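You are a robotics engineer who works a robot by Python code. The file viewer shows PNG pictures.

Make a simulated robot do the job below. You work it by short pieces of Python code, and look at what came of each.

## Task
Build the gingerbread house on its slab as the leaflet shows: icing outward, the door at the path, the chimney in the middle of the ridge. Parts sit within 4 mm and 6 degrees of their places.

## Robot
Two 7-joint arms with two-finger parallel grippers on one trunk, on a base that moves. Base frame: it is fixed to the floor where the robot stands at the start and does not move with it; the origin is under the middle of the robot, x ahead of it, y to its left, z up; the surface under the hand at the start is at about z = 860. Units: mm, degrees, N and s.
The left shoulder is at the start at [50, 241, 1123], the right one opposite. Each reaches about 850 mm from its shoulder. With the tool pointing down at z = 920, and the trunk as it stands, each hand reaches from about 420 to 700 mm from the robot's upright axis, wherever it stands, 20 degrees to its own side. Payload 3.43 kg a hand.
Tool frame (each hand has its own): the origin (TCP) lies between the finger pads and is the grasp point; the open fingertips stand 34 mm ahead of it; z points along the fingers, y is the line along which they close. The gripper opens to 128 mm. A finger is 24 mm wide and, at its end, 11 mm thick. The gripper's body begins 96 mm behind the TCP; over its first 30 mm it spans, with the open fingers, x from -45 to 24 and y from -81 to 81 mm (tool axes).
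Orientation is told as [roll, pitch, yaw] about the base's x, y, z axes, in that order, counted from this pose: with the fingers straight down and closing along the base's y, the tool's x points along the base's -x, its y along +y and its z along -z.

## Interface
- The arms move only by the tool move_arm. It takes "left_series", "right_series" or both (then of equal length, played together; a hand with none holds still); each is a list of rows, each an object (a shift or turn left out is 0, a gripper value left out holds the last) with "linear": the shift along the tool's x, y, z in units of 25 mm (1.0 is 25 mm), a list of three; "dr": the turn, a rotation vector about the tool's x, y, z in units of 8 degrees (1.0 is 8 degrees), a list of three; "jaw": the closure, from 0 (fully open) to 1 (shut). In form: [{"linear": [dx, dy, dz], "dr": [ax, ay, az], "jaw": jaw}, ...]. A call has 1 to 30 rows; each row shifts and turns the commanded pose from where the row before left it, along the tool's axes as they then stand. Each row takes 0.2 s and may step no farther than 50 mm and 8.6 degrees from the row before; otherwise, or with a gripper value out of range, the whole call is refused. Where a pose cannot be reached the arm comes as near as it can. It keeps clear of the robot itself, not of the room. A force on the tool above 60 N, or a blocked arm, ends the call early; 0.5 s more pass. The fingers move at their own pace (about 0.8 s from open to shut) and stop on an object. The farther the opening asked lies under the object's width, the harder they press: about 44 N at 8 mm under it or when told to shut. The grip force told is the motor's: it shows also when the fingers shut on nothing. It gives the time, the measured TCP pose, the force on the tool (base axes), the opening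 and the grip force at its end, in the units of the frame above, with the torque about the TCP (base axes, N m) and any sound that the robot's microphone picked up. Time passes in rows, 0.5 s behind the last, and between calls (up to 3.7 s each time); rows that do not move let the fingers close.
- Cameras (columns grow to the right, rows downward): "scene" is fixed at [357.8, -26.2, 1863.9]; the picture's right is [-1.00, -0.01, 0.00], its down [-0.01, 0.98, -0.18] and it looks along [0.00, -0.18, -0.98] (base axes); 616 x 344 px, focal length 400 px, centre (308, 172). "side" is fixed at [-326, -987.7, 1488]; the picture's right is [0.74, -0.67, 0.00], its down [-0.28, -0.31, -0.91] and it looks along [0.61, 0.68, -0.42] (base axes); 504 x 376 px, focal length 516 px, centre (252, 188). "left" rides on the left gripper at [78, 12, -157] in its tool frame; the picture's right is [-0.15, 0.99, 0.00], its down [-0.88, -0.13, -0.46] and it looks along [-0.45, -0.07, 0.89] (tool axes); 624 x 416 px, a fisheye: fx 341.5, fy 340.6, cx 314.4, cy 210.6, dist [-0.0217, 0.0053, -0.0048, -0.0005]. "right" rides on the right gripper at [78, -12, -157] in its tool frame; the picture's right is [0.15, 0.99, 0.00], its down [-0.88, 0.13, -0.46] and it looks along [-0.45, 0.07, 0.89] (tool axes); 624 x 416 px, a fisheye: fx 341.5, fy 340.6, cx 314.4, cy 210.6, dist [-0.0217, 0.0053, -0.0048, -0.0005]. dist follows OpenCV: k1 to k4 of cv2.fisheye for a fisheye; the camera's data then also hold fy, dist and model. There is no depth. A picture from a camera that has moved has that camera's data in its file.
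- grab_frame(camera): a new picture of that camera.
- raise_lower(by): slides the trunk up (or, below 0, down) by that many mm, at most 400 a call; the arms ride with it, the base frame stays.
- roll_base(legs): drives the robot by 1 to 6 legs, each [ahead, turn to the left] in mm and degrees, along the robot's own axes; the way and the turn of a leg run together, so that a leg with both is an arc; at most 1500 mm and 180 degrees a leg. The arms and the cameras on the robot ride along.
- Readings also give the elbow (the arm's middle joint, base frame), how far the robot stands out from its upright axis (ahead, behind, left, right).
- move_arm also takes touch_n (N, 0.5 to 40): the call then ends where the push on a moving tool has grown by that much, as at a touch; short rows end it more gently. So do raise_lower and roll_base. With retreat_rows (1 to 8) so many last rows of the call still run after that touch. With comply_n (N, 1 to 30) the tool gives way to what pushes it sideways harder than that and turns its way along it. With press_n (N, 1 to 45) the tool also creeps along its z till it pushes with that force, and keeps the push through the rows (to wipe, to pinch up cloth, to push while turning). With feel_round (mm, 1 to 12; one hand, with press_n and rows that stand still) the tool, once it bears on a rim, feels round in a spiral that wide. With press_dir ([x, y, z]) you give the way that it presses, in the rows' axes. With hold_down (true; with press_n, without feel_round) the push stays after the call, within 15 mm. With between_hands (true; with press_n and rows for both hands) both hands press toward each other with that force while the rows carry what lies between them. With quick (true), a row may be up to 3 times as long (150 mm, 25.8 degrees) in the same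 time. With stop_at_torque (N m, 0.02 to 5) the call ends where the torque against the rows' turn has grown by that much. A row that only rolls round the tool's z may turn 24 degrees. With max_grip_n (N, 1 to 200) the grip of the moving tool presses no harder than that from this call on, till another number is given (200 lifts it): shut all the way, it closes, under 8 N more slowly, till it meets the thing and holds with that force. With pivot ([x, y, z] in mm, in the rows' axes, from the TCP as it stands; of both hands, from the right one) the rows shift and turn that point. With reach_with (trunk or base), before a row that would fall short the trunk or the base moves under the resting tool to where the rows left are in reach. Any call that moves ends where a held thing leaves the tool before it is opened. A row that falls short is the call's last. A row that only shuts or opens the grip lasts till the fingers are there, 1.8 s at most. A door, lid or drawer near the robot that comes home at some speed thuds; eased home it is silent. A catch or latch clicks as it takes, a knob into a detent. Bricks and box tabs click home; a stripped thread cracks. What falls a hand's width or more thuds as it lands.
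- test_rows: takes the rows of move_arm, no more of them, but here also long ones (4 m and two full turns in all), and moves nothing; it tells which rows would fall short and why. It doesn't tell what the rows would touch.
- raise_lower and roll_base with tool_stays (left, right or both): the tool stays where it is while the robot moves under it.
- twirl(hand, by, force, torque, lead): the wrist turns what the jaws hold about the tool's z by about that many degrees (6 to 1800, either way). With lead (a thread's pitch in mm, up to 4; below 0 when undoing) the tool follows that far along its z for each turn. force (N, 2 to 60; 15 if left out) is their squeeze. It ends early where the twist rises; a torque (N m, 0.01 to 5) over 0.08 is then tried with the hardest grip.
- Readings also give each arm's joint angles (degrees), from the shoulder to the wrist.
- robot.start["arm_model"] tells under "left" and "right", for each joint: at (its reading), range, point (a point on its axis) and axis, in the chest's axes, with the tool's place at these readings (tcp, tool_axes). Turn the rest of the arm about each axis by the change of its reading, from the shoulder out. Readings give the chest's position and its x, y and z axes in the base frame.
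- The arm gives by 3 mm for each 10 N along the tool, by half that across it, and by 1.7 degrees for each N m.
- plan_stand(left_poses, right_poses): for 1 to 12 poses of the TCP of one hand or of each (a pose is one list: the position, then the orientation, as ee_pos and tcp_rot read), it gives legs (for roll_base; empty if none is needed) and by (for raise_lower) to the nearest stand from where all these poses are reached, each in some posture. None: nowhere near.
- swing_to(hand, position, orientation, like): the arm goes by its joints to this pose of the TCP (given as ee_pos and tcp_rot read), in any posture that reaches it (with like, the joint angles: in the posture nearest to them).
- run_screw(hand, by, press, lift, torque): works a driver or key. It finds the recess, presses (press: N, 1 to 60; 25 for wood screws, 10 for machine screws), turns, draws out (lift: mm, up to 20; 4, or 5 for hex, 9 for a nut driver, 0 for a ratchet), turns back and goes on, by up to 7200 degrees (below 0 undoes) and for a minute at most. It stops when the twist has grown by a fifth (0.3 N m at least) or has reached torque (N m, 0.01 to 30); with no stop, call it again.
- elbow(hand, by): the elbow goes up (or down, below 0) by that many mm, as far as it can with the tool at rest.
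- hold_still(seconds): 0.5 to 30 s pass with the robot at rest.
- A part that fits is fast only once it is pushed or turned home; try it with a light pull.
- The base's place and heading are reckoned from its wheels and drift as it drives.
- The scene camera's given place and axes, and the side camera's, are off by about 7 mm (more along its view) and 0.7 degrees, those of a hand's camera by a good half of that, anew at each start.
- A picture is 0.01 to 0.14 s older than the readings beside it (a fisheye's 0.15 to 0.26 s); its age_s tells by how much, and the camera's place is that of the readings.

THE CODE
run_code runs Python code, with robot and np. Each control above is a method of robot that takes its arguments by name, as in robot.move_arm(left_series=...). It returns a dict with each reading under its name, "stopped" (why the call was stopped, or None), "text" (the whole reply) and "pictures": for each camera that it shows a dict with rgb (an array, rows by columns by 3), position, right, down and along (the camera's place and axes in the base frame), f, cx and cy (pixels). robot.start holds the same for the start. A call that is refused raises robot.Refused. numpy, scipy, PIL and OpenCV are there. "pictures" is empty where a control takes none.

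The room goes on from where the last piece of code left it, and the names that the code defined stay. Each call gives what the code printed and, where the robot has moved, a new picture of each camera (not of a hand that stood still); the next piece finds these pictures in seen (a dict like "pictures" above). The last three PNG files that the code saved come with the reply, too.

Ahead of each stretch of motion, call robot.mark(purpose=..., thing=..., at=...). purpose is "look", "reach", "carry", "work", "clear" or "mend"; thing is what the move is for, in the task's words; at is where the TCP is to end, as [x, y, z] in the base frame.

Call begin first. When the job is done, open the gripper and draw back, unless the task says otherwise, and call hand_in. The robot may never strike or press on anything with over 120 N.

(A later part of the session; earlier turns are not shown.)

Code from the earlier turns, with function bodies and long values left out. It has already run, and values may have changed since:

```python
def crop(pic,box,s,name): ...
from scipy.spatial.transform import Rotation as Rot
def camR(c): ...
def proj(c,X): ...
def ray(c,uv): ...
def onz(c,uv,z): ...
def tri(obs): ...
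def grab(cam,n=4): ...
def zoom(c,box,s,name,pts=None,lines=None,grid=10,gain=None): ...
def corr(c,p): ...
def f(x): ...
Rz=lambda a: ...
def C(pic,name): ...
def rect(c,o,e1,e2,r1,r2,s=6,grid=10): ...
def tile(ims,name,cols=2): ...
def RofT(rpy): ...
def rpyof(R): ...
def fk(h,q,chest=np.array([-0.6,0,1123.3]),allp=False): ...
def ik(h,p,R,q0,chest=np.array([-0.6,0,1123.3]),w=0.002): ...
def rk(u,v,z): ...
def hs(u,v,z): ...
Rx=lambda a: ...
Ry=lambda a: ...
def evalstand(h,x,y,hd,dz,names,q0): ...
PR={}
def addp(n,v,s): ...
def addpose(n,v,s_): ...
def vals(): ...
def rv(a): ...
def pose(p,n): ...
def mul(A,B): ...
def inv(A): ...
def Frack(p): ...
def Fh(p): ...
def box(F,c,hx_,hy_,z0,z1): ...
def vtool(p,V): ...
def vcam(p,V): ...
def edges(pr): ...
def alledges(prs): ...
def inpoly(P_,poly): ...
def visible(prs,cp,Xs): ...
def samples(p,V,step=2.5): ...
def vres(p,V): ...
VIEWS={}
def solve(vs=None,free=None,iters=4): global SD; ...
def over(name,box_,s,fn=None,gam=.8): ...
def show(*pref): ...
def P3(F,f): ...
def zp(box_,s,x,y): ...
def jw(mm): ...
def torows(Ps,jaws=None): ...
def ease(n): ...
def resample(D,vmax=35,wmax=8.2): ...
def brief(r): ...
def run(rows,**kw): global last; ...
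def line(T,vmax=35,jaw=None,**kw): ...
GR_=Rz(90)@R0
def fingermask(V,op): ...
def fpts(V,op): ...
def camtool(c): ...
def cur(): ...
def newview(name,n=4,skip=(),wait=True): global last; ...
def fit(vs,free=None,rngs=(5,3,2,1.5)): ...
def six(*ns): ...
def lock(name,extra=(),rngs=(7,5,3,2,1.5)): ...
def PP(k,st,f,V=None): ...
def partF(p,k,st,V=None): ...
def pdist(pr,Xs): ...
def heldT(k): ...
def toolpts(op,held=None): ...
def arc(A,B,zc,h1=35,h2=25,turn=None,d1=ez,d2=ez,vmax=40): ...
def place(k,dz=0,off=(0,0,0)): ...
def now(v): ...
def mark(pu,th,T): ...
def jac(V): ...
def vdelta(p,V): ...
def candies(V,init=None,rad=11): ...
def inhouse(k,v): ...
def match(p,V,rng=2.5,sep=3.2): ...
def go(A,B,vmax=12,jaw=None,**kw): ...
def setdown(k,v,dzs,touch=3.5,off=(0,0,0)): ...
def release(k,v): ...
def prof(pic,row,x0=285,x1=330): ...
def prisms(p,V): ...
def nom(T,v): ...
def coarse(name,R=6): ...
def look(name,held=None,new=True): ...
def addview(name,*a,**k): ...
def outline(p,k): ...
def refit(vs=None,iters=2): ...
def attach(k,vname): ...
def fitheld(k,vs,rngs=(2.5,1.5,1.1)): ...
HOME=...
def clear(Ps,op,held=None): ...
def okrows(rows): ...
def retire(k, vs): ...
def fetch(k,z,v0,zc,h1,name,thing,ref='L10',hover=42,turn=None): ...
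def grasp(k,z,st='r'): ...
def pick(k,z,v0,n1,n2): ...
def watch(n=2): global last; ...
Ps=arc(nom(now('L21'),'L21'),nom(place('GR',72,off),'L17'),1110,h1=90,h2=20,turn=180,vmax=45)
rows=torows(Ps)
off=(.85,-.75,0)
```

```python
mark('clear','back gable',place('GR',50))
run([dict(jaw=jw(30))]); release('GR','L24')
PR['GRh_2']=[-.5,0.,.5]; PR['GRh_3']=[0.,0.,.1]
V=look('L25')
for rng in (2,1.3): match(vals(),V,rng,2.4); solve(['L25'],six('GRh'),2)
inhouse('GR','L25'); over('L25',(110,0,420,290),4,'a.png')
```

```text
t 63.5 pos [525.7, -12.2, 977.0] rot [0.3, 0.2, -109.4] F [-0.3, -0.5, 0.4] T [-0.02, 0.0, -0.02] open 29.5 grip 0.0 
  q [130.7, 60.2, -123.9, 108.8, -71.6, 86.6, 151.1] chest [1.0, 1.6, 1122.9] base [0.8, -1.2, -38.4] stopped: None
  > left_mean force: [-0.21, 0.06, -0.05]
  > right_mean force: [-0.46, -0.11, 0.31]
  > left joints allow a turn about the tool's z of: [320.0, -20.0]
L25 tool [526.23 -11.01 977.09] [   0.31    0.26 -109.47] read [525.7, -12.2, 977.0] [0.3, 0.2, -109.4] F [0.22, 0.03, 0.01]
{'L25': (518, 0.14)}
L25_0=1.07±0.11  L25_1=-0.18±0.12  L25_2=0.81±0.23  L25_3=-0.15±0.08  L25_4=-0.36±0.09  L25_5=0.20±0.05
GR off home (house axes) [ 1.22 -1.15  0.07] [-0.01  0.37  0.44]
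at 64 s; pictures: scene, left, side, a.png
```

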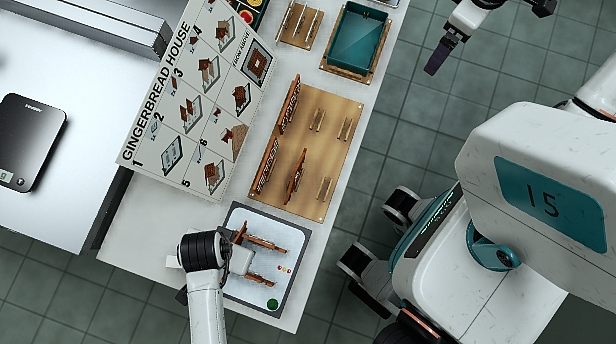

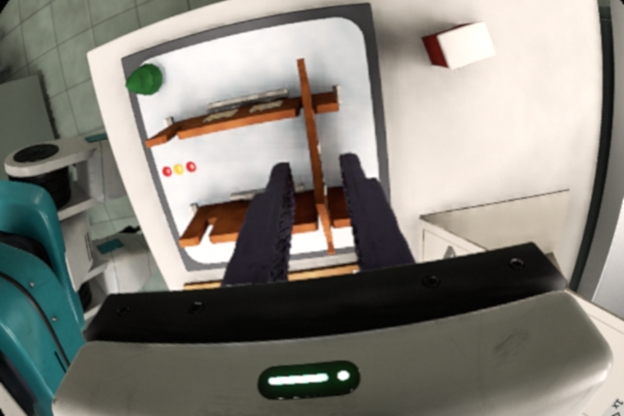

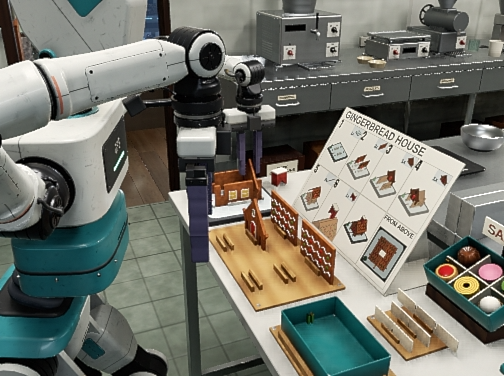

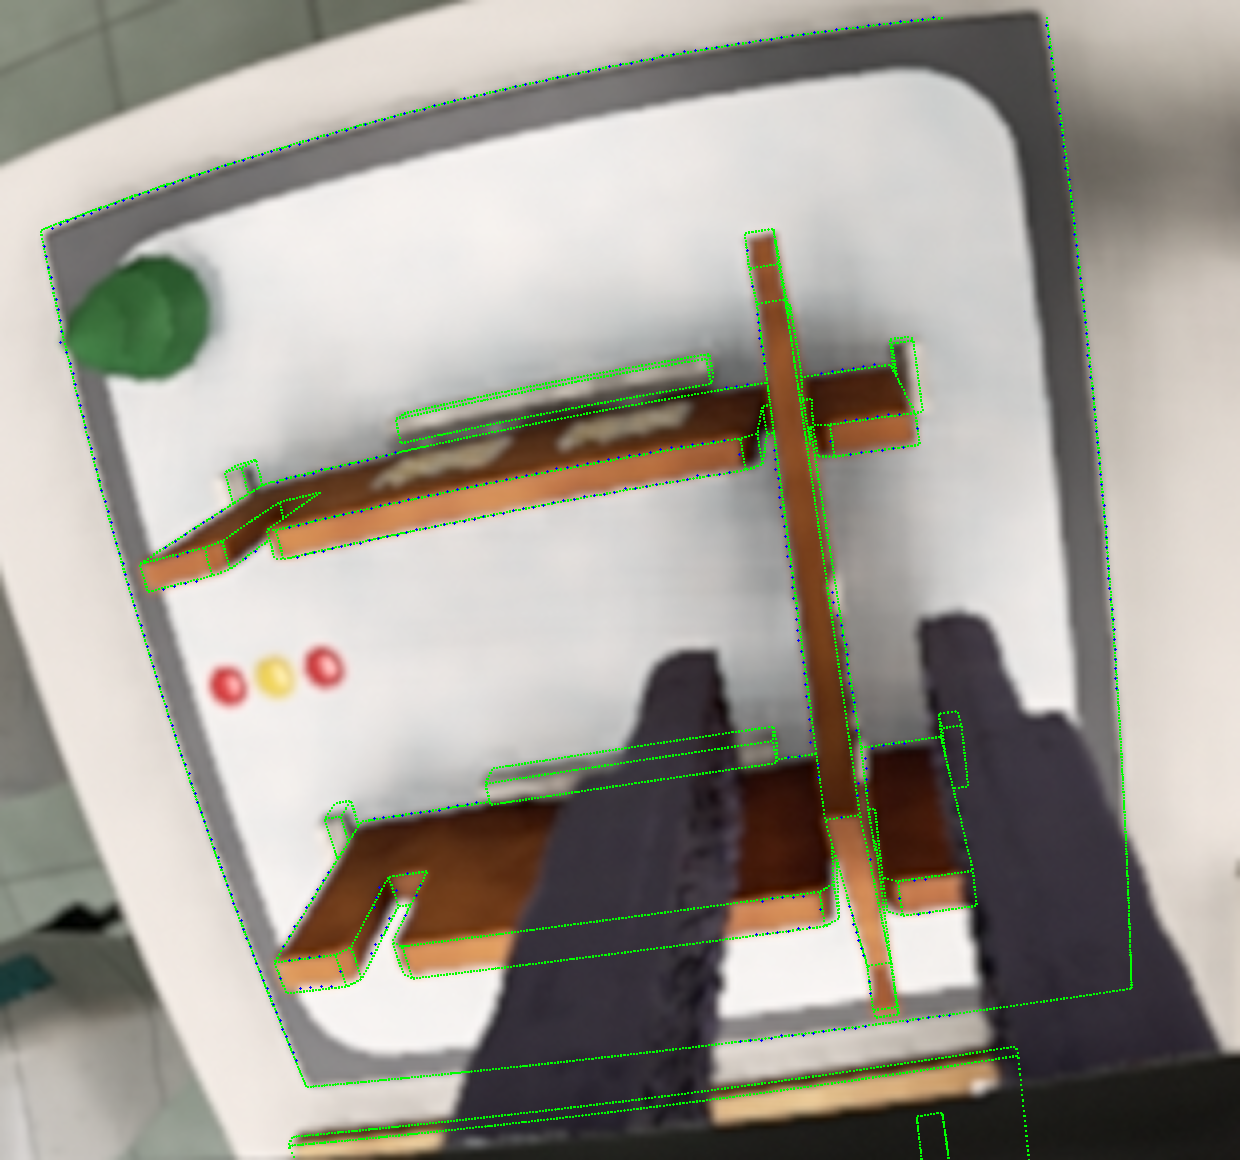

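```python
Ps=arc(nom(now('L25'),'L25'),nom(grasp('GL',98+54),'L10'),1050,h1=60,h2=8,turn=-180); ds=clear(Ps,30); rows=torows(Ps); rows[-1]['jaw']=jw(6.1)
if okrows(rows) and ds.min()>8:
    mark('reach','door gable',grasp('GL',98)); run(rows); watch(2)
```

```text
GR:11 GR:11 GR:11 GR:26 GR:29 GR:31 GR:35 GR:41 GR:45 GR:51 GR:56 GR:62 RL:67 RL:65 RL:65 RL:67 RL:68 GL:61 GL:53 GL:46 GL:41 GL:38 GL:36 GL:34 GL:32 GL:27 GL:16
26 every row is in reach
t 69.8 pos [390.3, -194.7, 1019.9] rot [0.5, -0.1, 71.5] F [-0.4, -0.1, -0.7] T [-0.01, 0.01, 0.01] open 7.0 grip 0.2 
  q [113.6, 27.3, -95.1, 98.4, -68.1, 92.9, 0.4] chest [1.0, 1.6, 1122.3] base [0.8, -1.2, -38.4] stopped: None
  > left joints allow a turn about the tool's z of: [170.0, -200.0]
69.8 7.0 0.2
70.3 7.0 0.0
70.8 7.0 0.0
at 71 s; pictures: scene, left, side, w.png
```

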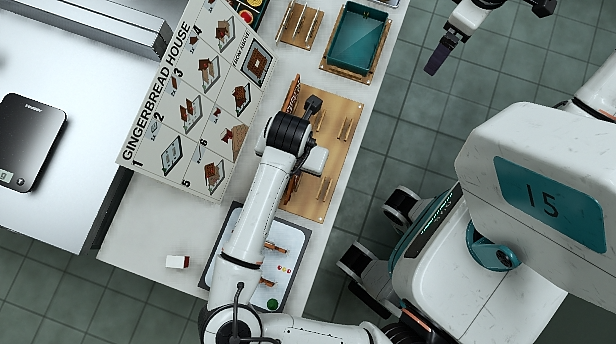

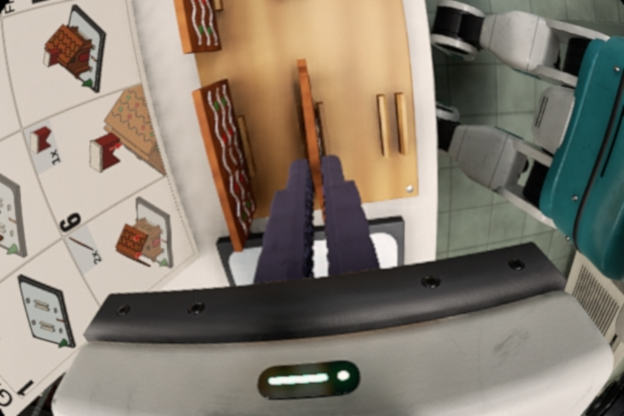

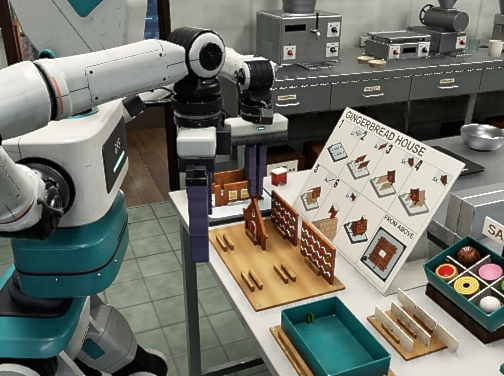

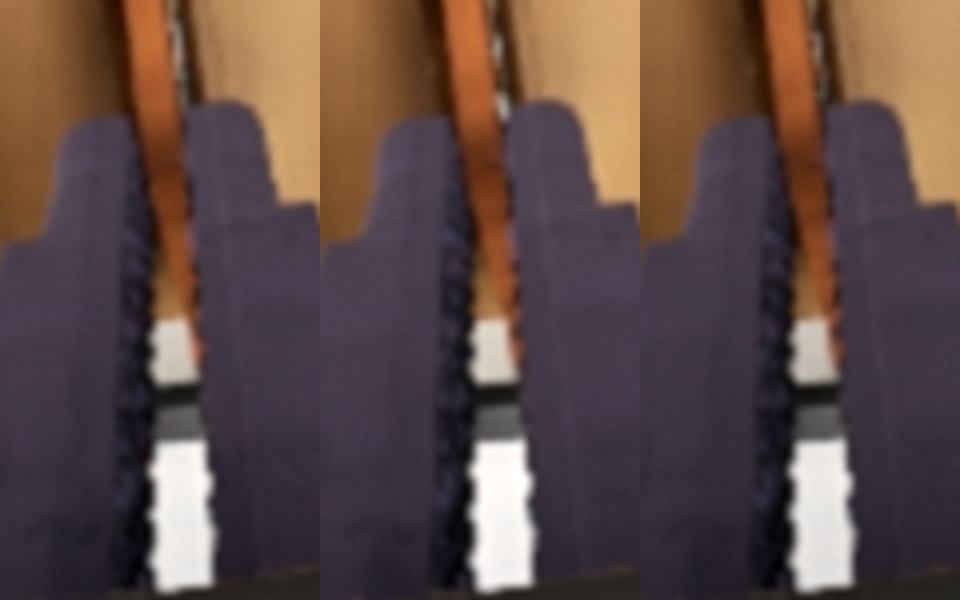

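```python
look('L26')
mark('mend','door gable',now('L26'))
run([dict(jaw=jw(16))]); 
run([dict(jaw=jw(5.6))]); watch(2)
```

```text
L26 tool [ 392.17 -195.24 1021.11] [ 0.31 -0.05 71.42] read [390.3, -194.7, 1020.1] [0.3, -0.1, 71.6] F [0.03, 0.0, 0.26]
{'L26': (300, 0.13)}
L26_0=-1.22±0.24  L26_1=-0.34±0.39  L26_2=-0.72±0.37  L26_3=0.09±0.15  L26_4=0.15±0.09  L26_5=0.16±0.07
t 72.3 pos [390.3, -194.7, 1020.1] rot [0.3, -0.1, 71.6] F [-0.5, 0.0, -0.3] T [0.0, 0.02, -0.03] open 15.8 grip 0.0 
  q [113.6, 27.3, -95.1, 98.4, -68.1, 92.9, 0.5] chest [1.0, 1.6, 1122.3] base [0.8, -1.2, -38.4] stopped: None
  > left_mean force: [0.17, 0.1, 0.03]
  > right_mean force: [0.14, -0.06, -0.21]
  > left joints allow a turn about the tool's z of: [170.0, -200.0]
t 73.1 pos [390.3, -194.7, 1020.1] rot [0.3, -0.1, 71.6] F [-0.3, -0.1, -0.5] T [0.01, -0.01, -0.01] open 6.3 grip 0.1 
  q [113.6, 27.3, -95.1, 98.4, -68.1, 92.9, 0.5] chest [1.0, 1.6, 1122.3] base [0.8, -1.2, -38.4] stopped: None
  > left_mean force: [-0.25, -0.19, -0.39]
  > right_mean force: [-0.43, -0.07, 0.01]
  > left joints allow a turn about the tool's z of: [170.0, -200.0]
73.1 6.3 0.1
73.7 6.3 0.1
74.2 6.3 0.1
at 74 s; pictures: scene, side, w.png
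```

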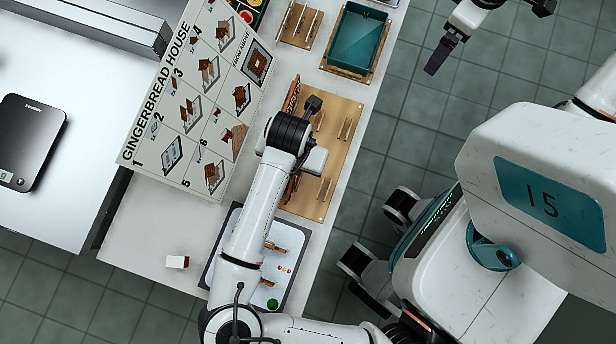

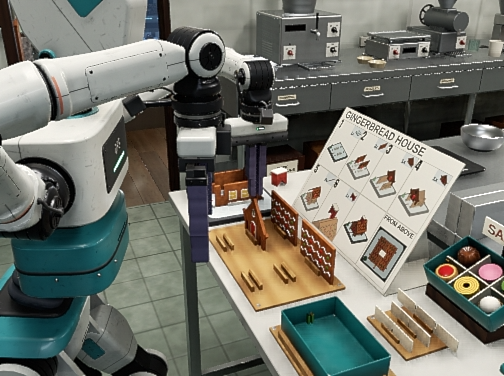

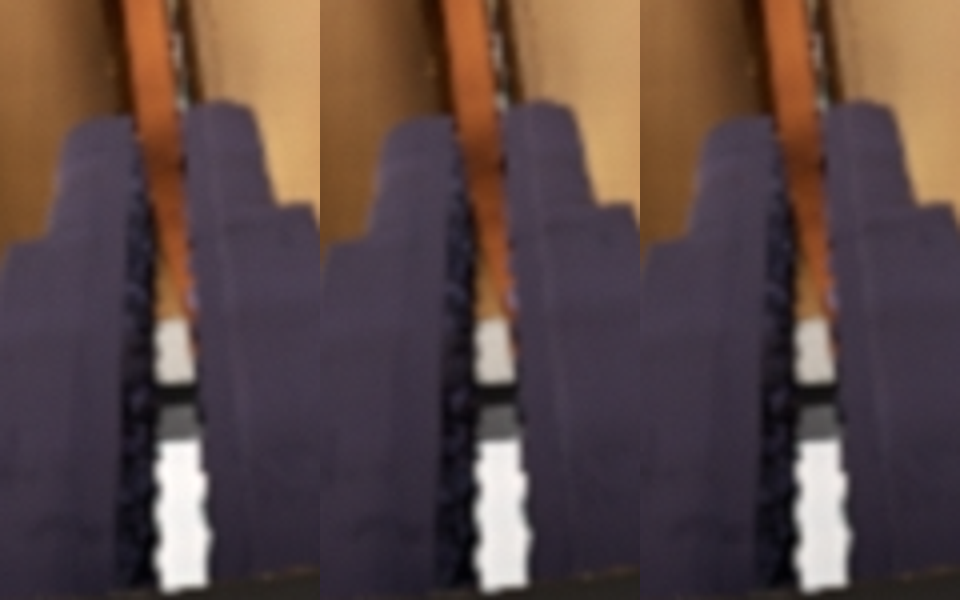

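```python
mark('reach','door gable',grasp('GL',96))
rows=torows(resample([now('L26'),grasp('GL',96)],20))
run([dict(jaw=jw(16))]+rows); look('L27')
G=mul((np.zeros(3),GR_),mul(inv(now('L27')),partF(vals(),'GL','r'))); print(G[0],Rot.from_matrix(G[1]).as_rotvec(degrees=True))
if abs(G[0][0])<1.5:
    run([dict(jaw=jw(6.3))]); watch(1)
over('L27',(150,20,450,280),4,'a.png')
```

```text
t 75.9 pos [392.5, -190.5, 965.8] rot [-0.3, 0.1, 71.6] F [-0.1, -0.2, -0.1] T [0.01, 0.0, -0.02] open 16.3 grip 0.1 
  q [108.7, 29.0, -98.2, 103.1, -74.2, 87.3, 2.4] chest [1.0, 1.5, 1122.3] base [0.8, -1.2, -38.4] stopped: None
  > left joints allow a turn about the tool's z of: [170.0, -190.0]
L27 tool [ 393.62 -190.54  966.93] [-0.23  0.23 71.59] read [392.6, -190.4, 965.7] [-0.3, 0.2, 71.5] F [0.06, -0.51, 0.13]
{'L27': (368, 0.13)}
L27_0=-0.73±0.10  L27_1=-1.19±0.13  L27_2=-1.32±0.20  L27_3=0.06±0.08  L27_4=0.05±0.08  L27_5=-0.04±0.07
[ -0.88  -0.62 -96.7 ] [0.17 0.23 0.05]
t 76.9 pos [392.5, -190.4, 965.7] rot [-0.3, 0.2, 71.5] F [-0.4, 0.1, -0.2] T [-0.02, -0.01, 0.02] open 6.7 grip 2.1 
  q [108.7, 29.0, -98.2, 103.1, -74.2, 87.3, 2.4] chest [1.0, 1.6, 1122.3] base [0.8, -1.2, -38.4] stopped: None
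  > left_mean force: [0.04, -0.23, -0.07]
  > right_mean force: [0.22, -0.19, -0.13]
  > left joints allow a turn about the tool's z of: [170.0, -190.0]
76.9 6.7 2.1
77.4 6.7 1.7
at 77 s; pictures: scene, left, side, w.png, a.png
```

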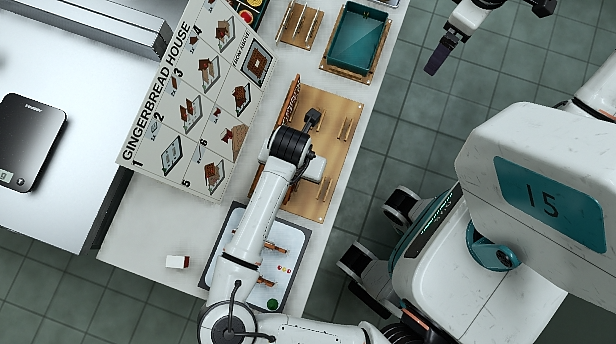

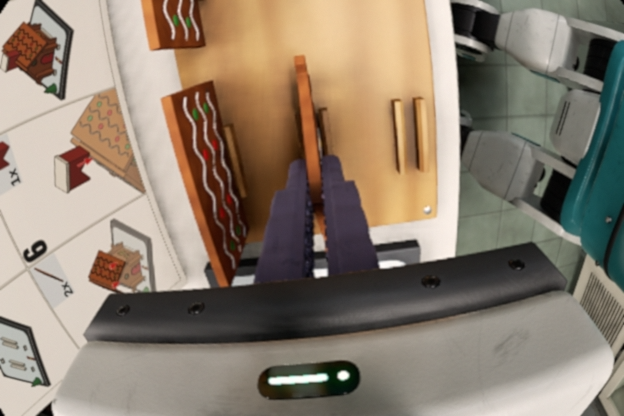

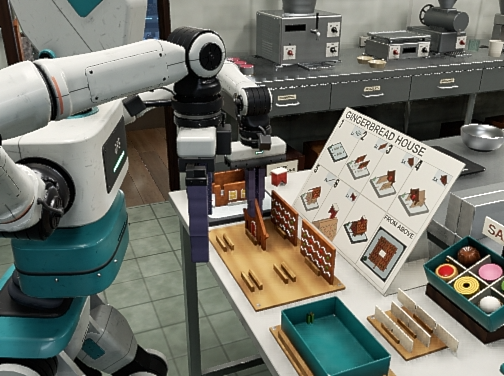

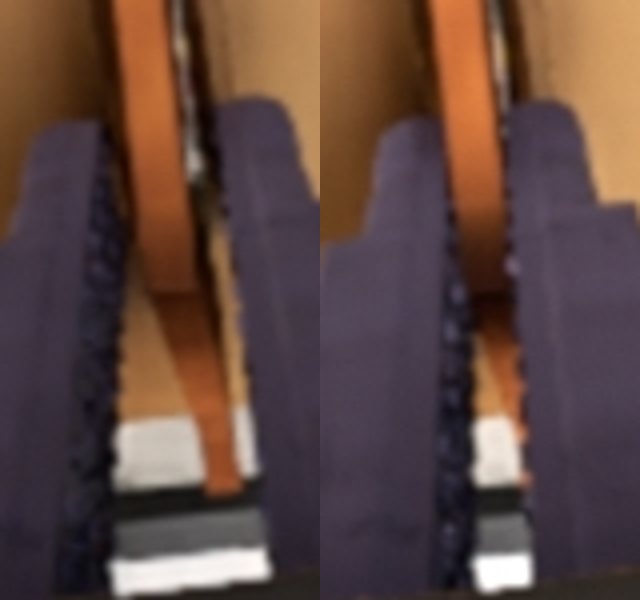

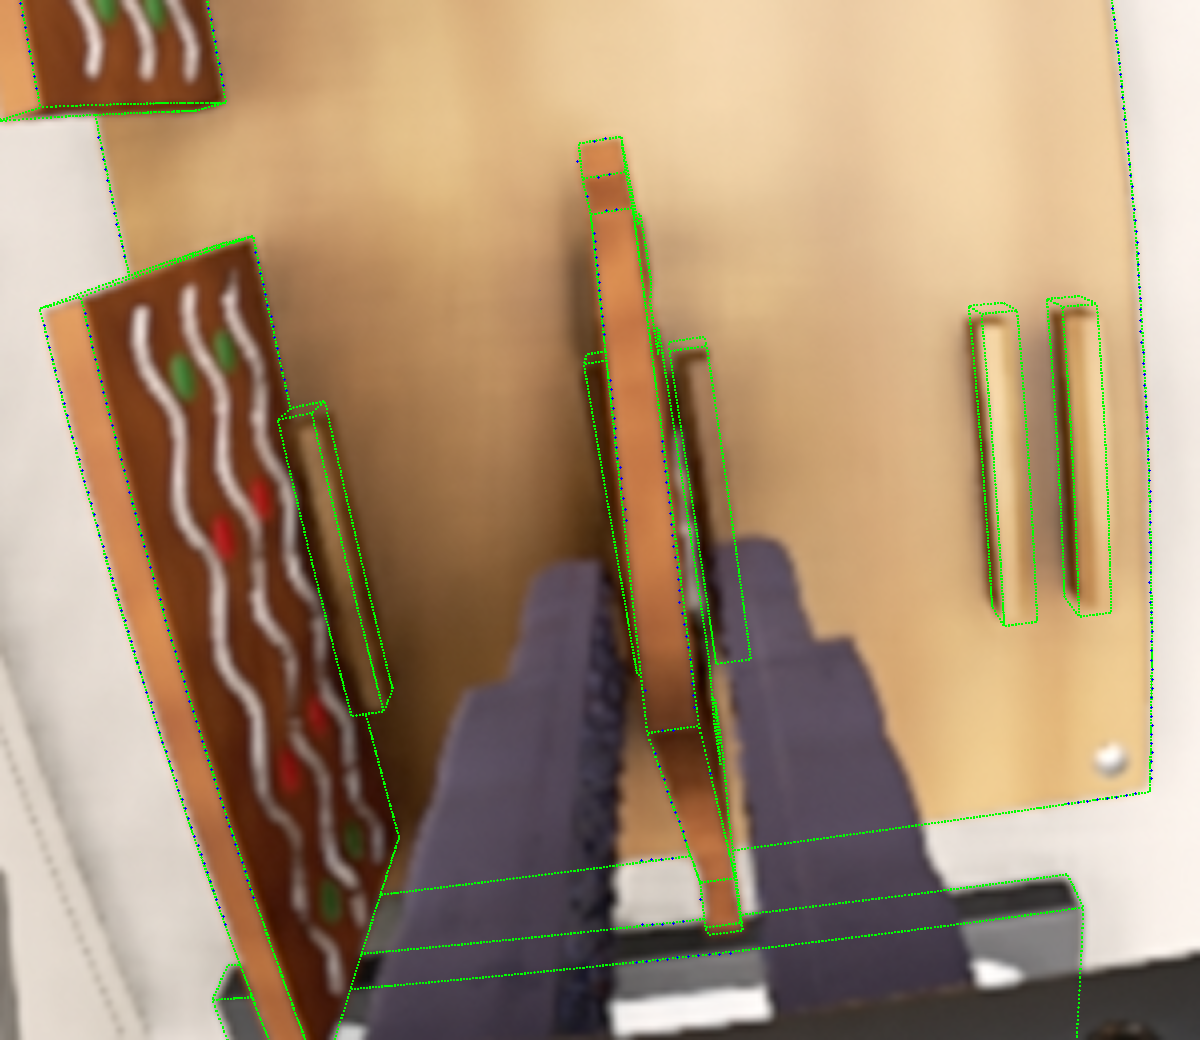

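```python
run([dict(jaw=jw(5.6))]); watch(1)
```

```text
t 78.6 pos [392.7, -190.4, 965.7] rot [-0.2, 0.1, 71.5] F [0.6, 0.4, 0.2] T [-0.01, -0.01, 0.01] open 5.8 grip 0.1 
  q [108.7, 29.0, -98.2, 103.1, -74.2, 87.3, 2.3] chest [1.0, 1.6, 1122.3] base [0.8, -1.2, -38.4] stopped: None
  > left_mean force: [-0.15, -0.02, -0.11]
  > right_mean force: [0.12, -0.06, -0.01]
  > left joints allow a turn about the tool's z of: [170.0, -190.0]
78.6 5.8 0.1
79.1 5.9 0.3
at 79 s; pictures: scene, side, w.png
```

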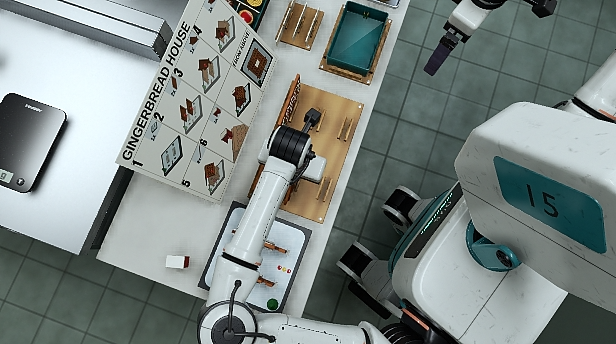

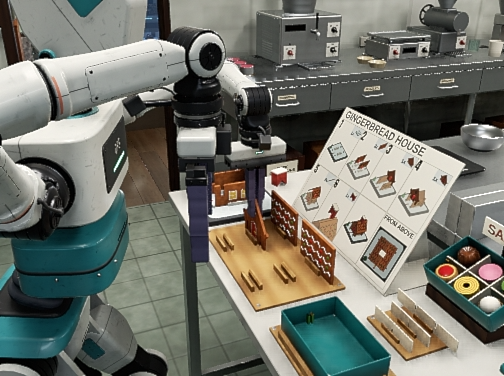

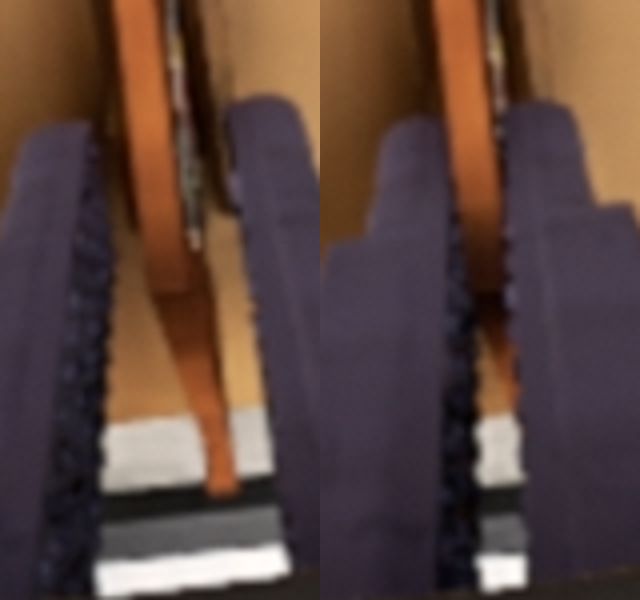

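```python
for i in range(3):
    last=robot.hold_still(seconds=0.7); print(last['time'],last['left_opening'],last['left_gripper_force'])
c=grab('left',3)
for pic in (VIEWS['L27']['pic'],c): print(np.round(prof(pic,128,295,322)[:,0]).astype(int))
```

```text
79.8 5.9 0.3
80.5 5.9 0.2
81.2 5.9 0.0
[ 95  88  74  57  51  50  54  75 125 172 191 195 194 194 193 192 191 191 188 176 143  99  75  80  82  64  50]
[ 93  82  67  55  50  50  55  81 128 171 188 191 191 188 187 186 181 163 133 100  78  72  68  55  41  44  53]
at 81 s; pictures: scene, side
```

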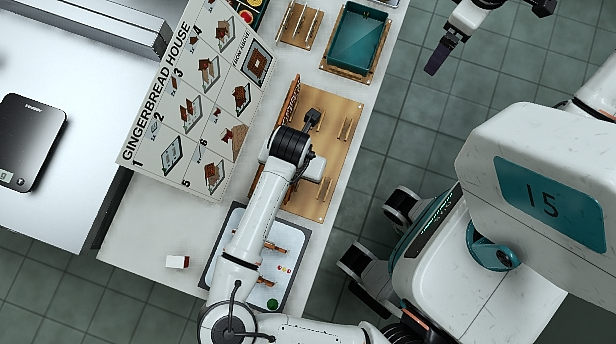

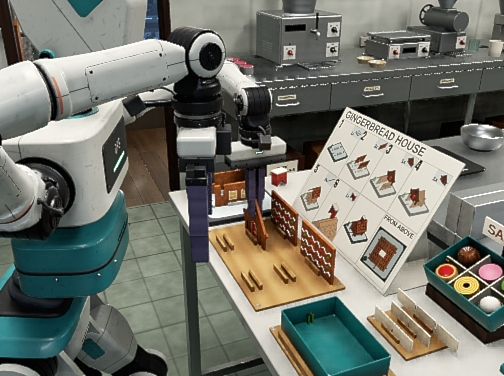

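```python
mark('mend','door gable',now('L27'))
run([dict(jaw=jw(3.6))],max_grip_n=3); watch(3)
c=grab('left',3); print(np.round(prof(c,128,295,322)[:,0]).astype(int))
```

```text
t 82.5 pos [392.7, -190.4, 965.7] rot [-0.2, 0.1, 71.5] F [-0.2, 0.0, -0.2] T [0.0, 0.01, 0.01] open 4.9 grip 3.5 
  q [108.7, 29.0, -98.2, 103.1, -74.1, 87.3, 2.4] chest [1.0, 1.5, 1122.3] base [0.8, -1.2, -38.4] stopped: None
  > left_mean force: [0.18, -0.02, 0.1]
  > right_mean force: [-0.15, 0.15, -0.09]
  > left joints allow a turn about the tool's z of: [170.0, -190.0]
82.5 4.9 3.5
83.0 3.7 44.0
83.6 4.0 6.2
84.1 4.0 5.8
[ 99  90  74  58  51  51  49  50  76 122 165 189 194 192 190 185 172 138  97  76  76  75  69  64  62  61  60]
at 84 s; pictures: scene, side, w.png
```

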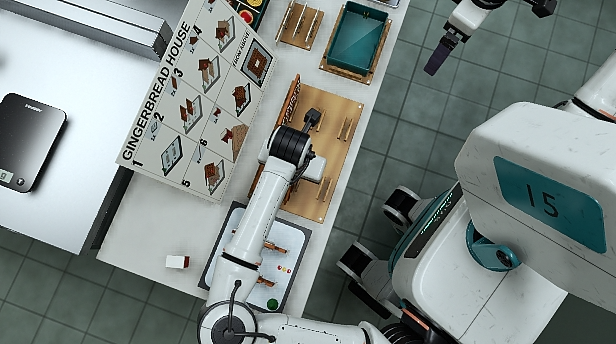

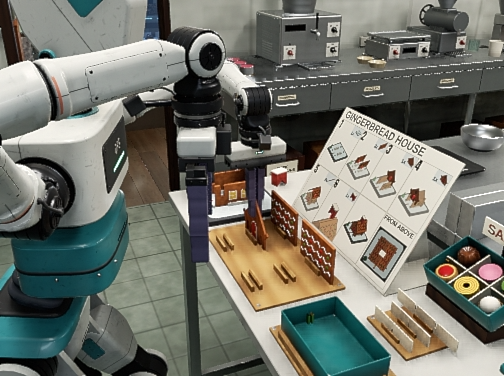

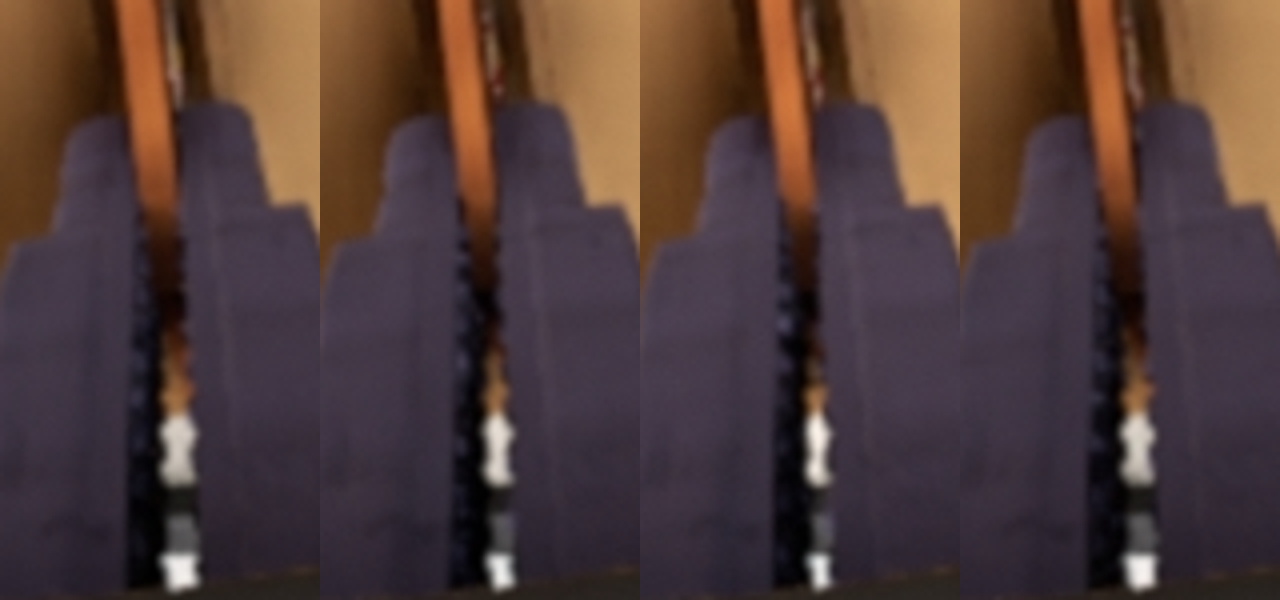

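```python
run([dict(linear=[0,0,0])],max_grip_n=200); watch(2)
attach('GL','L27'); PR['thGL']=[4.6,4.6,.4]
look('L28'); print(last['left_opening'],last['left_gripper_force']); fitheld('GL',['L28'])
tile([over(v,(265,40,365,280),5,gam=1) for v in ('L27','L28')],'a.png',2)
```

```text
t 84.3 pos [392.8, -190.3, 965.7] rot [-0.3, 0.1, 71.5] F [-0.8, -0.2, 0.8] T [0.01, -0.01, 0.02] open 4.0 grip 5.5 
  q [108.7, 29.0, -98.2, 103.1, -74.2, 87.3, 2.3] chest [1.0, 1.6, 1122.3] base [0.8, -1.2, -38.4] stopped: None
  > left_mean force: [0.22, 0.2, -0.41]
  > right_mean force: [-0.04, 0.36, -0.03]
  > left joints allow a turn about the tool's z of: [170.0, -190.0]
84.3 4.0 5.5
84.8 4.0 5.9
85.3 4.0 6.0
L28 tool [ 393.78 -190.53  966.97] [-0.21  0.2  71.6 ] read [392.8, -190.3, 965.7] [-0.3, 0.1, 71.5] F [0.2, 0.25, -0.36]
{'L28': (346, 0.13)}
L28_0=-0.88±0.26  L28_1=-1.37±0.54  L28_2=-1.23±0.32  L28_3=0.03±0.21  L28_4=0.04±0.10  L28_5=-0.13±0.07
4.0 6.1
thGL=4.20±0.18  GLt_0=-0.55±0.25  GLt_1=-0.62±0.39  GLt_2=-96.71±0.30  GLt_3=0.16±0.30  GLt_4=0.31±0.17  GLt_5=0.39±0.25
at 86 s; pictures: scene, side, w.png, a.png
```

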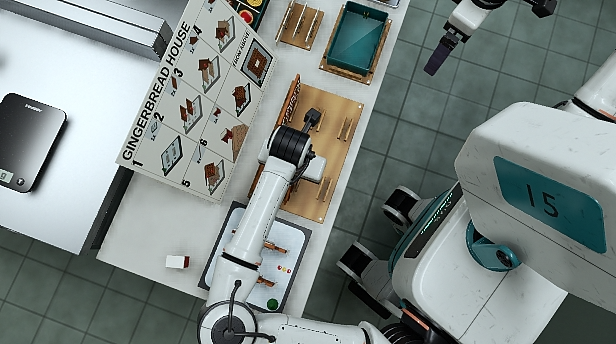

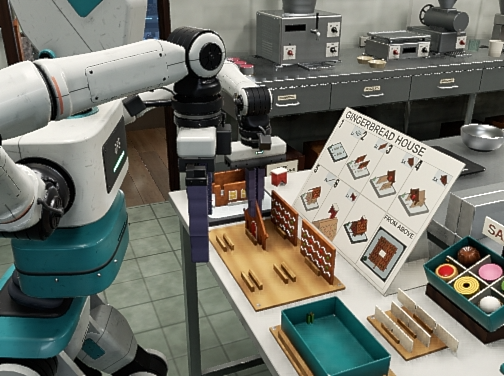

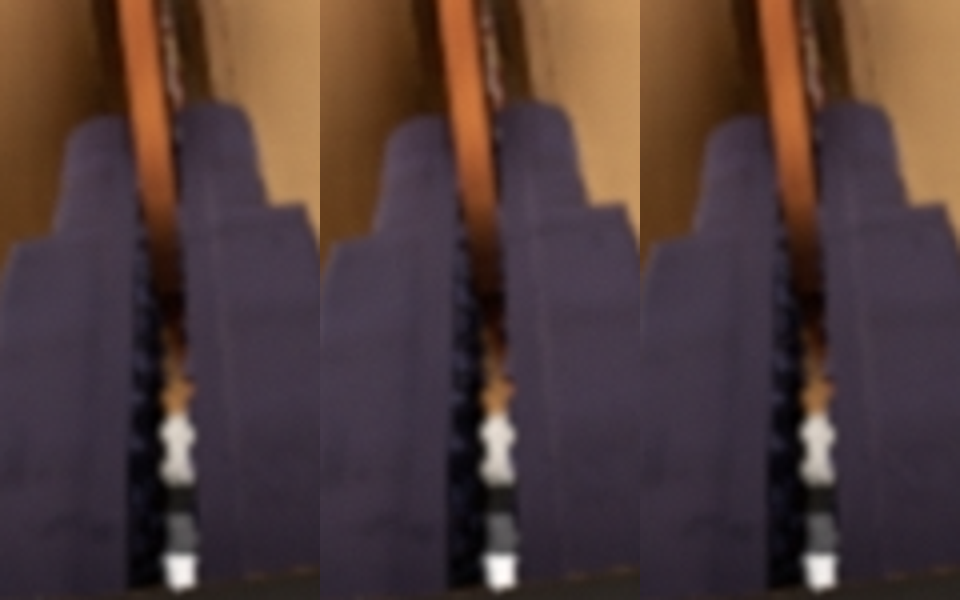

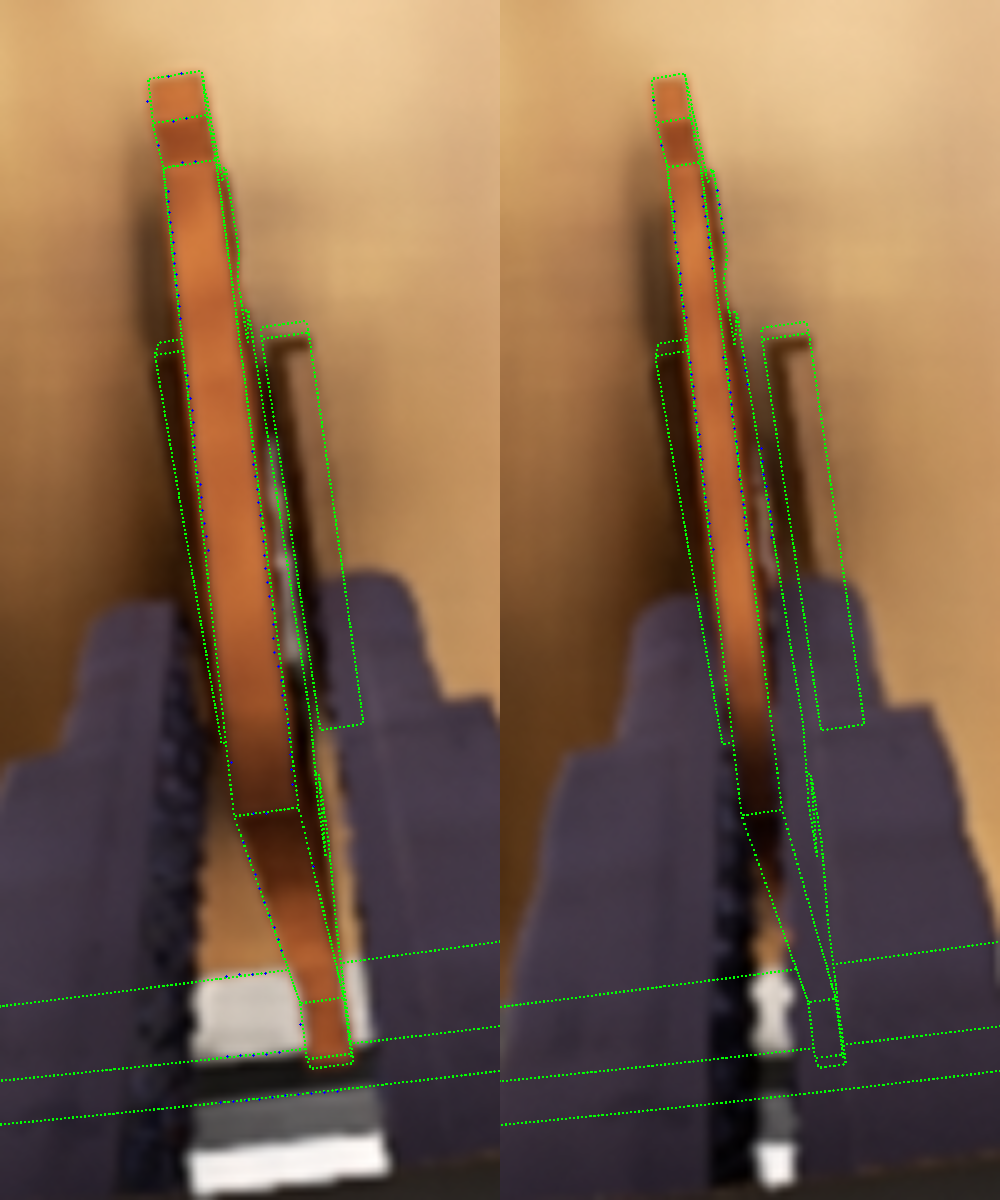

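```python
off=(.75,-.75,0)
Ps=arc(nom(now('L28'),'L28'),nom(place('GL',72,off),'L17'),1082,h1=70,h2=14,vmax=42); rows=torows(Ps); ds=clear(Ps,4,'GL')
if okrows(rows) and ds[2:].min()>8:
    mark('carry','door gable',place('GL',0,off)); run(rows)
    look('L29','GL'); over('L29',(100,0,480,300),3.5,'a.png')
```

```text
rack:-1 xGL1:2 xGL1:29 RL:67 RL:73 WL:60 WL:44 WL:43 WL:40 WL:25 WL:11
10 every row is in reach
t 88.2 pos [441.0, 20.1, 1048.6] rot [-0.4, 0.0, 70.0] F [-0.1, -0.8, -0.7] T [0.01, -0.03, 0.0] open 4.0 grip 5.9 
  q [119.2, 67.9, -89.6, 122.3, -65.7, 106.7, -13.8] chest [1.0, 1.5, 1123.2] base [0.8, -1.2, -38.4] stopped: None
  > left joints allow a turn about the tool's z of: [160.0, -190.0]
L29 tool [ 442.68   17.88 1047.32] [-0.4   0.05 70.03] read [441.1, 20.0, 1048.8] [-0.4, 0.0, 70.0] F [0.37, -0.2, -0.03]
{'L29': (500, 0.13)}
L29_0=0.03±0.33  L29_1=-0.36±0.28  L29_2=2.08±0.32  L29_3=0.16±0.11  L29_4=0.18±0.12  L29_5=-0.00±0.06
GL off home (house axes) [ 1.55  0.21 72.61] [ 0.23  0.1  -0.08]
held edge residual 0.192142857137929 70
at 89 s; pictures: scene, left, side, a.png
```

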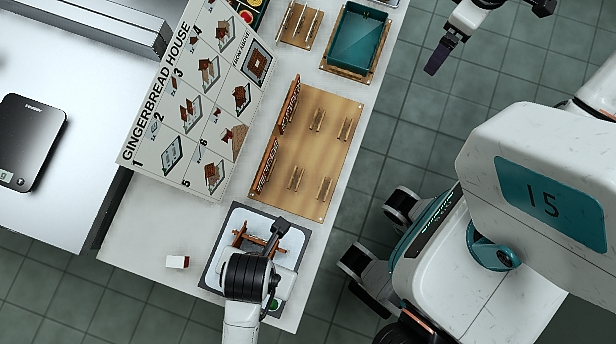

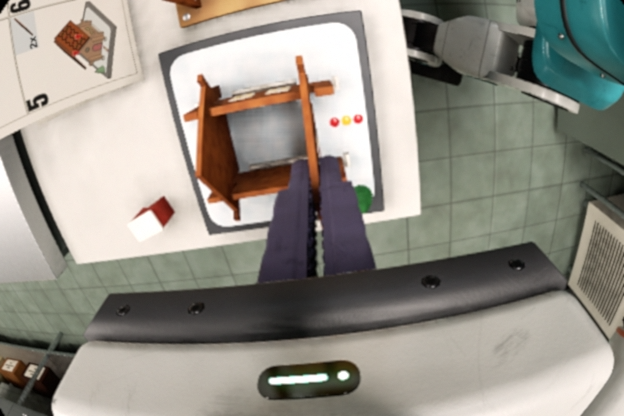

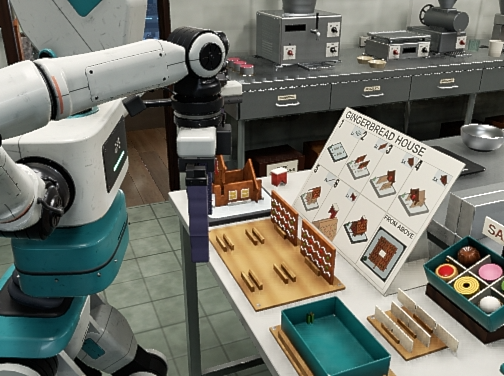

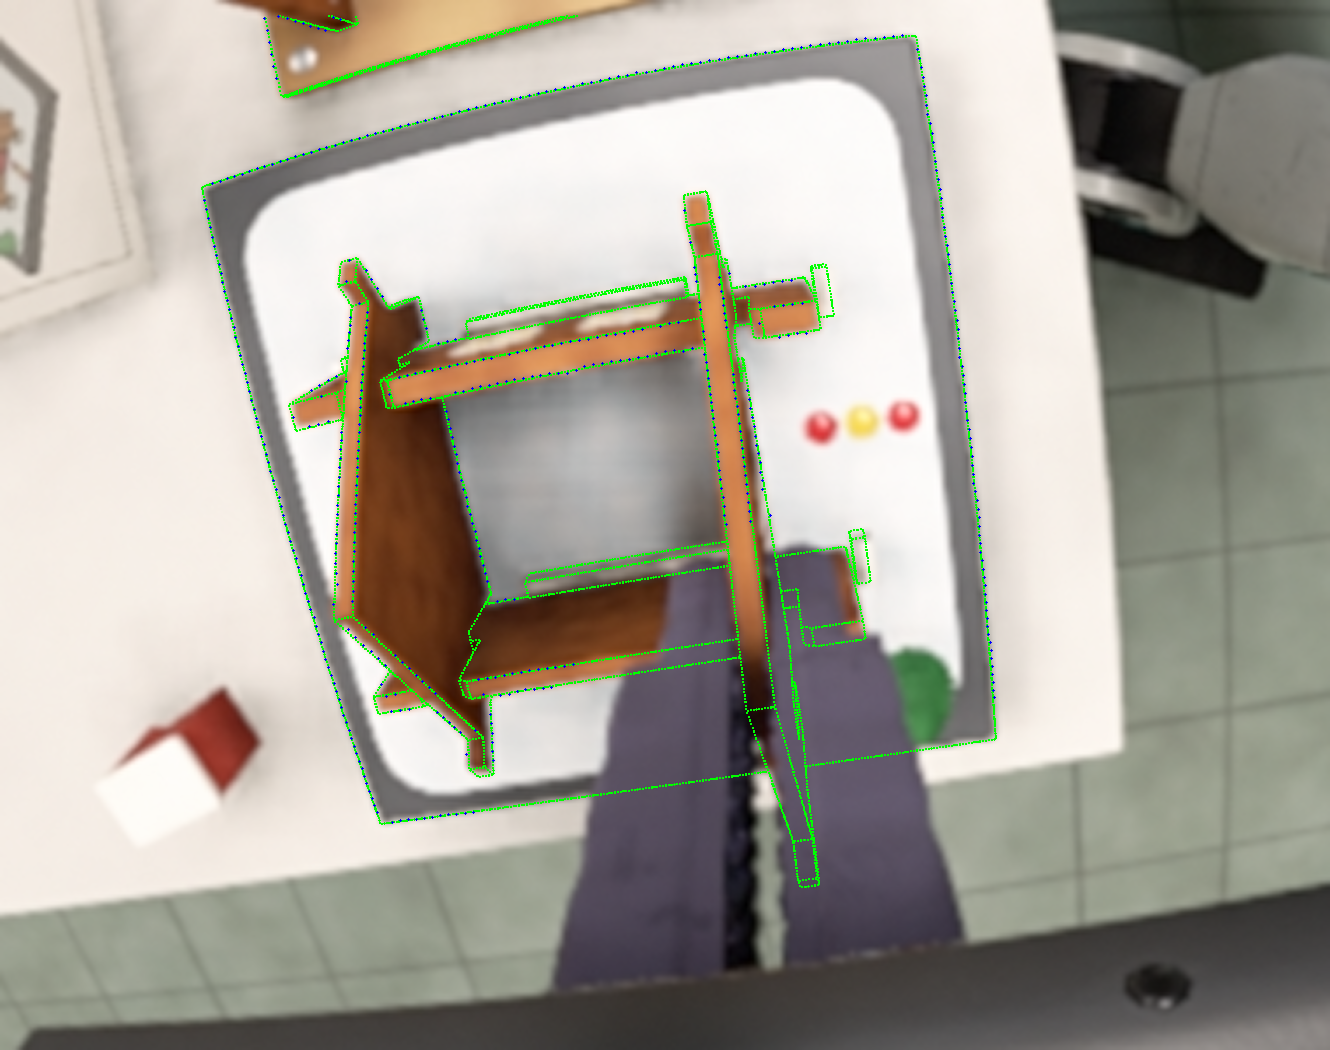

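```python
refit(['L24','L25','L26','L27','L28','L29'],1)
for k in ('WR','WL','GR','GL'): inhouse(k,'L29')
def offhome(k,v):
    p=vals(); return mul(inv(Fh(p)),partF(p,k,VIEWS[v]['state'][k],VIEWS[v]))[0]-HOME[k](p)[0]
off=(.6,-.8,0)
go(now('L29'),place('GL',37,off),18)
look('L30','GL')
if np.all(abs(offhome('GL','L30')-off)[:2]<1.2):
    setdown('GL','L30',[34,31.5,29,26,22,17,12,8,5,3,1.5,0,-1.3,-2.6,-4],3,off)
    look('L31','GL'); over('L31',(90,0,420,290),4,'a.png')
```

```text
{'L0': (389, 0.16), 'R0': (547, 0.15), 'L1': (538, 0.11), 'R1': (191, 0.11), 'D0': (50, 0.22), 'C0': (137, 0.16), 'L2': (462, 0.1), 'L3': (536, 0.14), 'L4': (486, 0.1), 'L5': (684, 0.09), 'L6': (660, 0.12), 'L7': (652, 0.09), 'L8': (722, 0.1), 'L9': (597, 0.1), 'L10': (596, 0.14), 'L11': (489, 0.12), 'L12': (768, 0.13), 'L13': (736, 0.12), 'L14': (740, 0.11), 'L15': (747, 0.11), 'L16': (739, 0.12), 'L17': (780, 0.13), 'L18': (306, 0.15), 'L19': (381, 0.13), 'L20': (322, 0.14), 'L21': (373, 0.15), 'L22': (431, 0.1), 'L23': (471, 0.12), 'L24': (518, 0.11), 'L25': (531, 0.12), 'L26': (304, 0.12), 'L27': (394, 0.13), 'L28': (369, 0.12), 'L29': (539, 0.13)}
WR off home (house axes) [ 0.55 -0.43  0.02] [0.16 0.01 0.2 ]
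WL off home (house axes) [ 0.93 -0.68  0.  ] [-0.15 -0.01 -0.1 ]
GR off home (house axes) [ 1.38 -1.38 -0.4 ] [0.   0.38 0.33]
GL off home (house axes) [ 1.5   0.34 71.78] [ 0.18 -0.06 -0.03]
t 89.5 pos [442.8, 18.3, 1012.0] rot [-0.4, -0.1, 70.0] F [-0.1, -0.1, -1.0] T [-0.03, 0.0, 0.02] open 4.0 grip 5.7 
  q [117.8, 69.5, -94.6, 125.6, -69.8, 101.6, -14.0] chest [1.1, 1.6, 1122.9] base [0.8, -1.2, -38.4] stopped: None
  > left joints allow a turn about the tool's z of: [160.0, -190.0]
L30 tool [ 442.52   16.87 1012.9 ] [-0.36  0.05 69.98] read [442.6, 18.2, 1012.5] [-0.4, 0.0, 70.0] F [0.38, -0.15, -0.38]
{'L30': (549, 0.16)}
L30_0=0.41±0.23  L30_1=-0.15±0.19  L30_2=0.65±0.26  L30_3=0.10±0.10  L30_4=0.06±0.10  L30_5=-0.01±0.06
GL off home (house axes) [ 1.87 -1.01 36.63] [ 0.16  0.04 -0.03]
held edge residual 0.19857142856587318 70
at 90 s; pictures: scene, left, side
```

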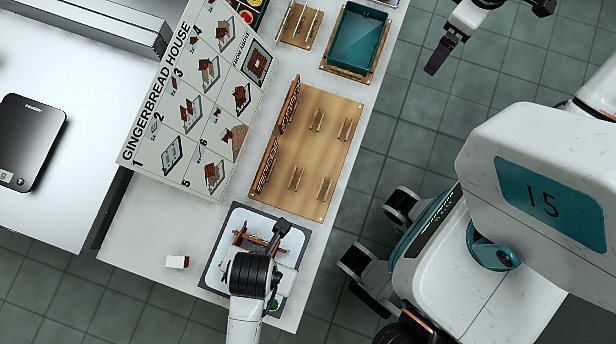

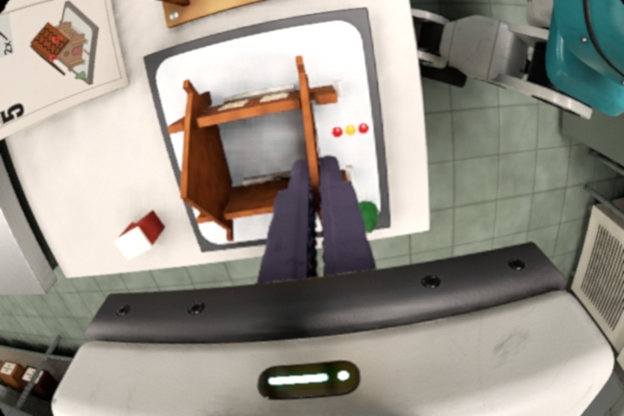

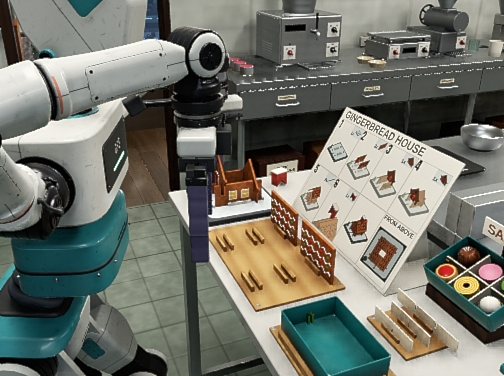

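```python
setdown('GL','L30',[34,31.5,29,26,22,17,12,8,5,3,1.5,0,-1.3,-2.6,-4],3,(.7,-.9,0))
look('L31','GL'); over('L31',(90,0,420,290),4,'a.png')
```

```text
t 93.6 pos [440.6, 20.2, 976.4] rot [-0.4, 0.0, 70.0] F [0.7, 0.2, -0.7] T [0.0, 0.0, 0.0] open 4.0 grip 6.0 
  q [113.3, 71.5, -96.5, 129.0, -74.8, 97.4, -13.7] chest [1.0, 1.6, 1122.9] base [0.8, -1.2, -38.4] stopped: stopped in row 15 (left hand): the force on the tool changed by as much as was asked; the commanded pose now lies on the row's line, as far along as the tool got
  > left joints allow a turn about the tool's z of: [160.0, -180.0]
  > stopped in row 15 (left hand): the force on the tool changed by as much as was asked; the commanded pose now lies on the row's line, as far along as the tool got
L31 tool [440.04  18.44 975.33] [-0.37 -0.04 69.88] read [439.8, 18.3, 975.6] [-0.4, 0.0, 70.0] F [0.13, 0.51, -0.01]
{'L31': (555, 0.24)}
L31_0=0.58±0.13  L31_1=-0.21±0.12  L31_2=1.01±0.21  L31_3=0.06±0.08  L31_4=0.10±0.09  L31_5=0.18±0.05
GL off home (house axes) [-0.83 -0.41 -0.4 ] [0.2  0.06 0.08]
held edge residual 0.23923076922414435 65
at 94 s; pictures: scene, left, side, a.png
```

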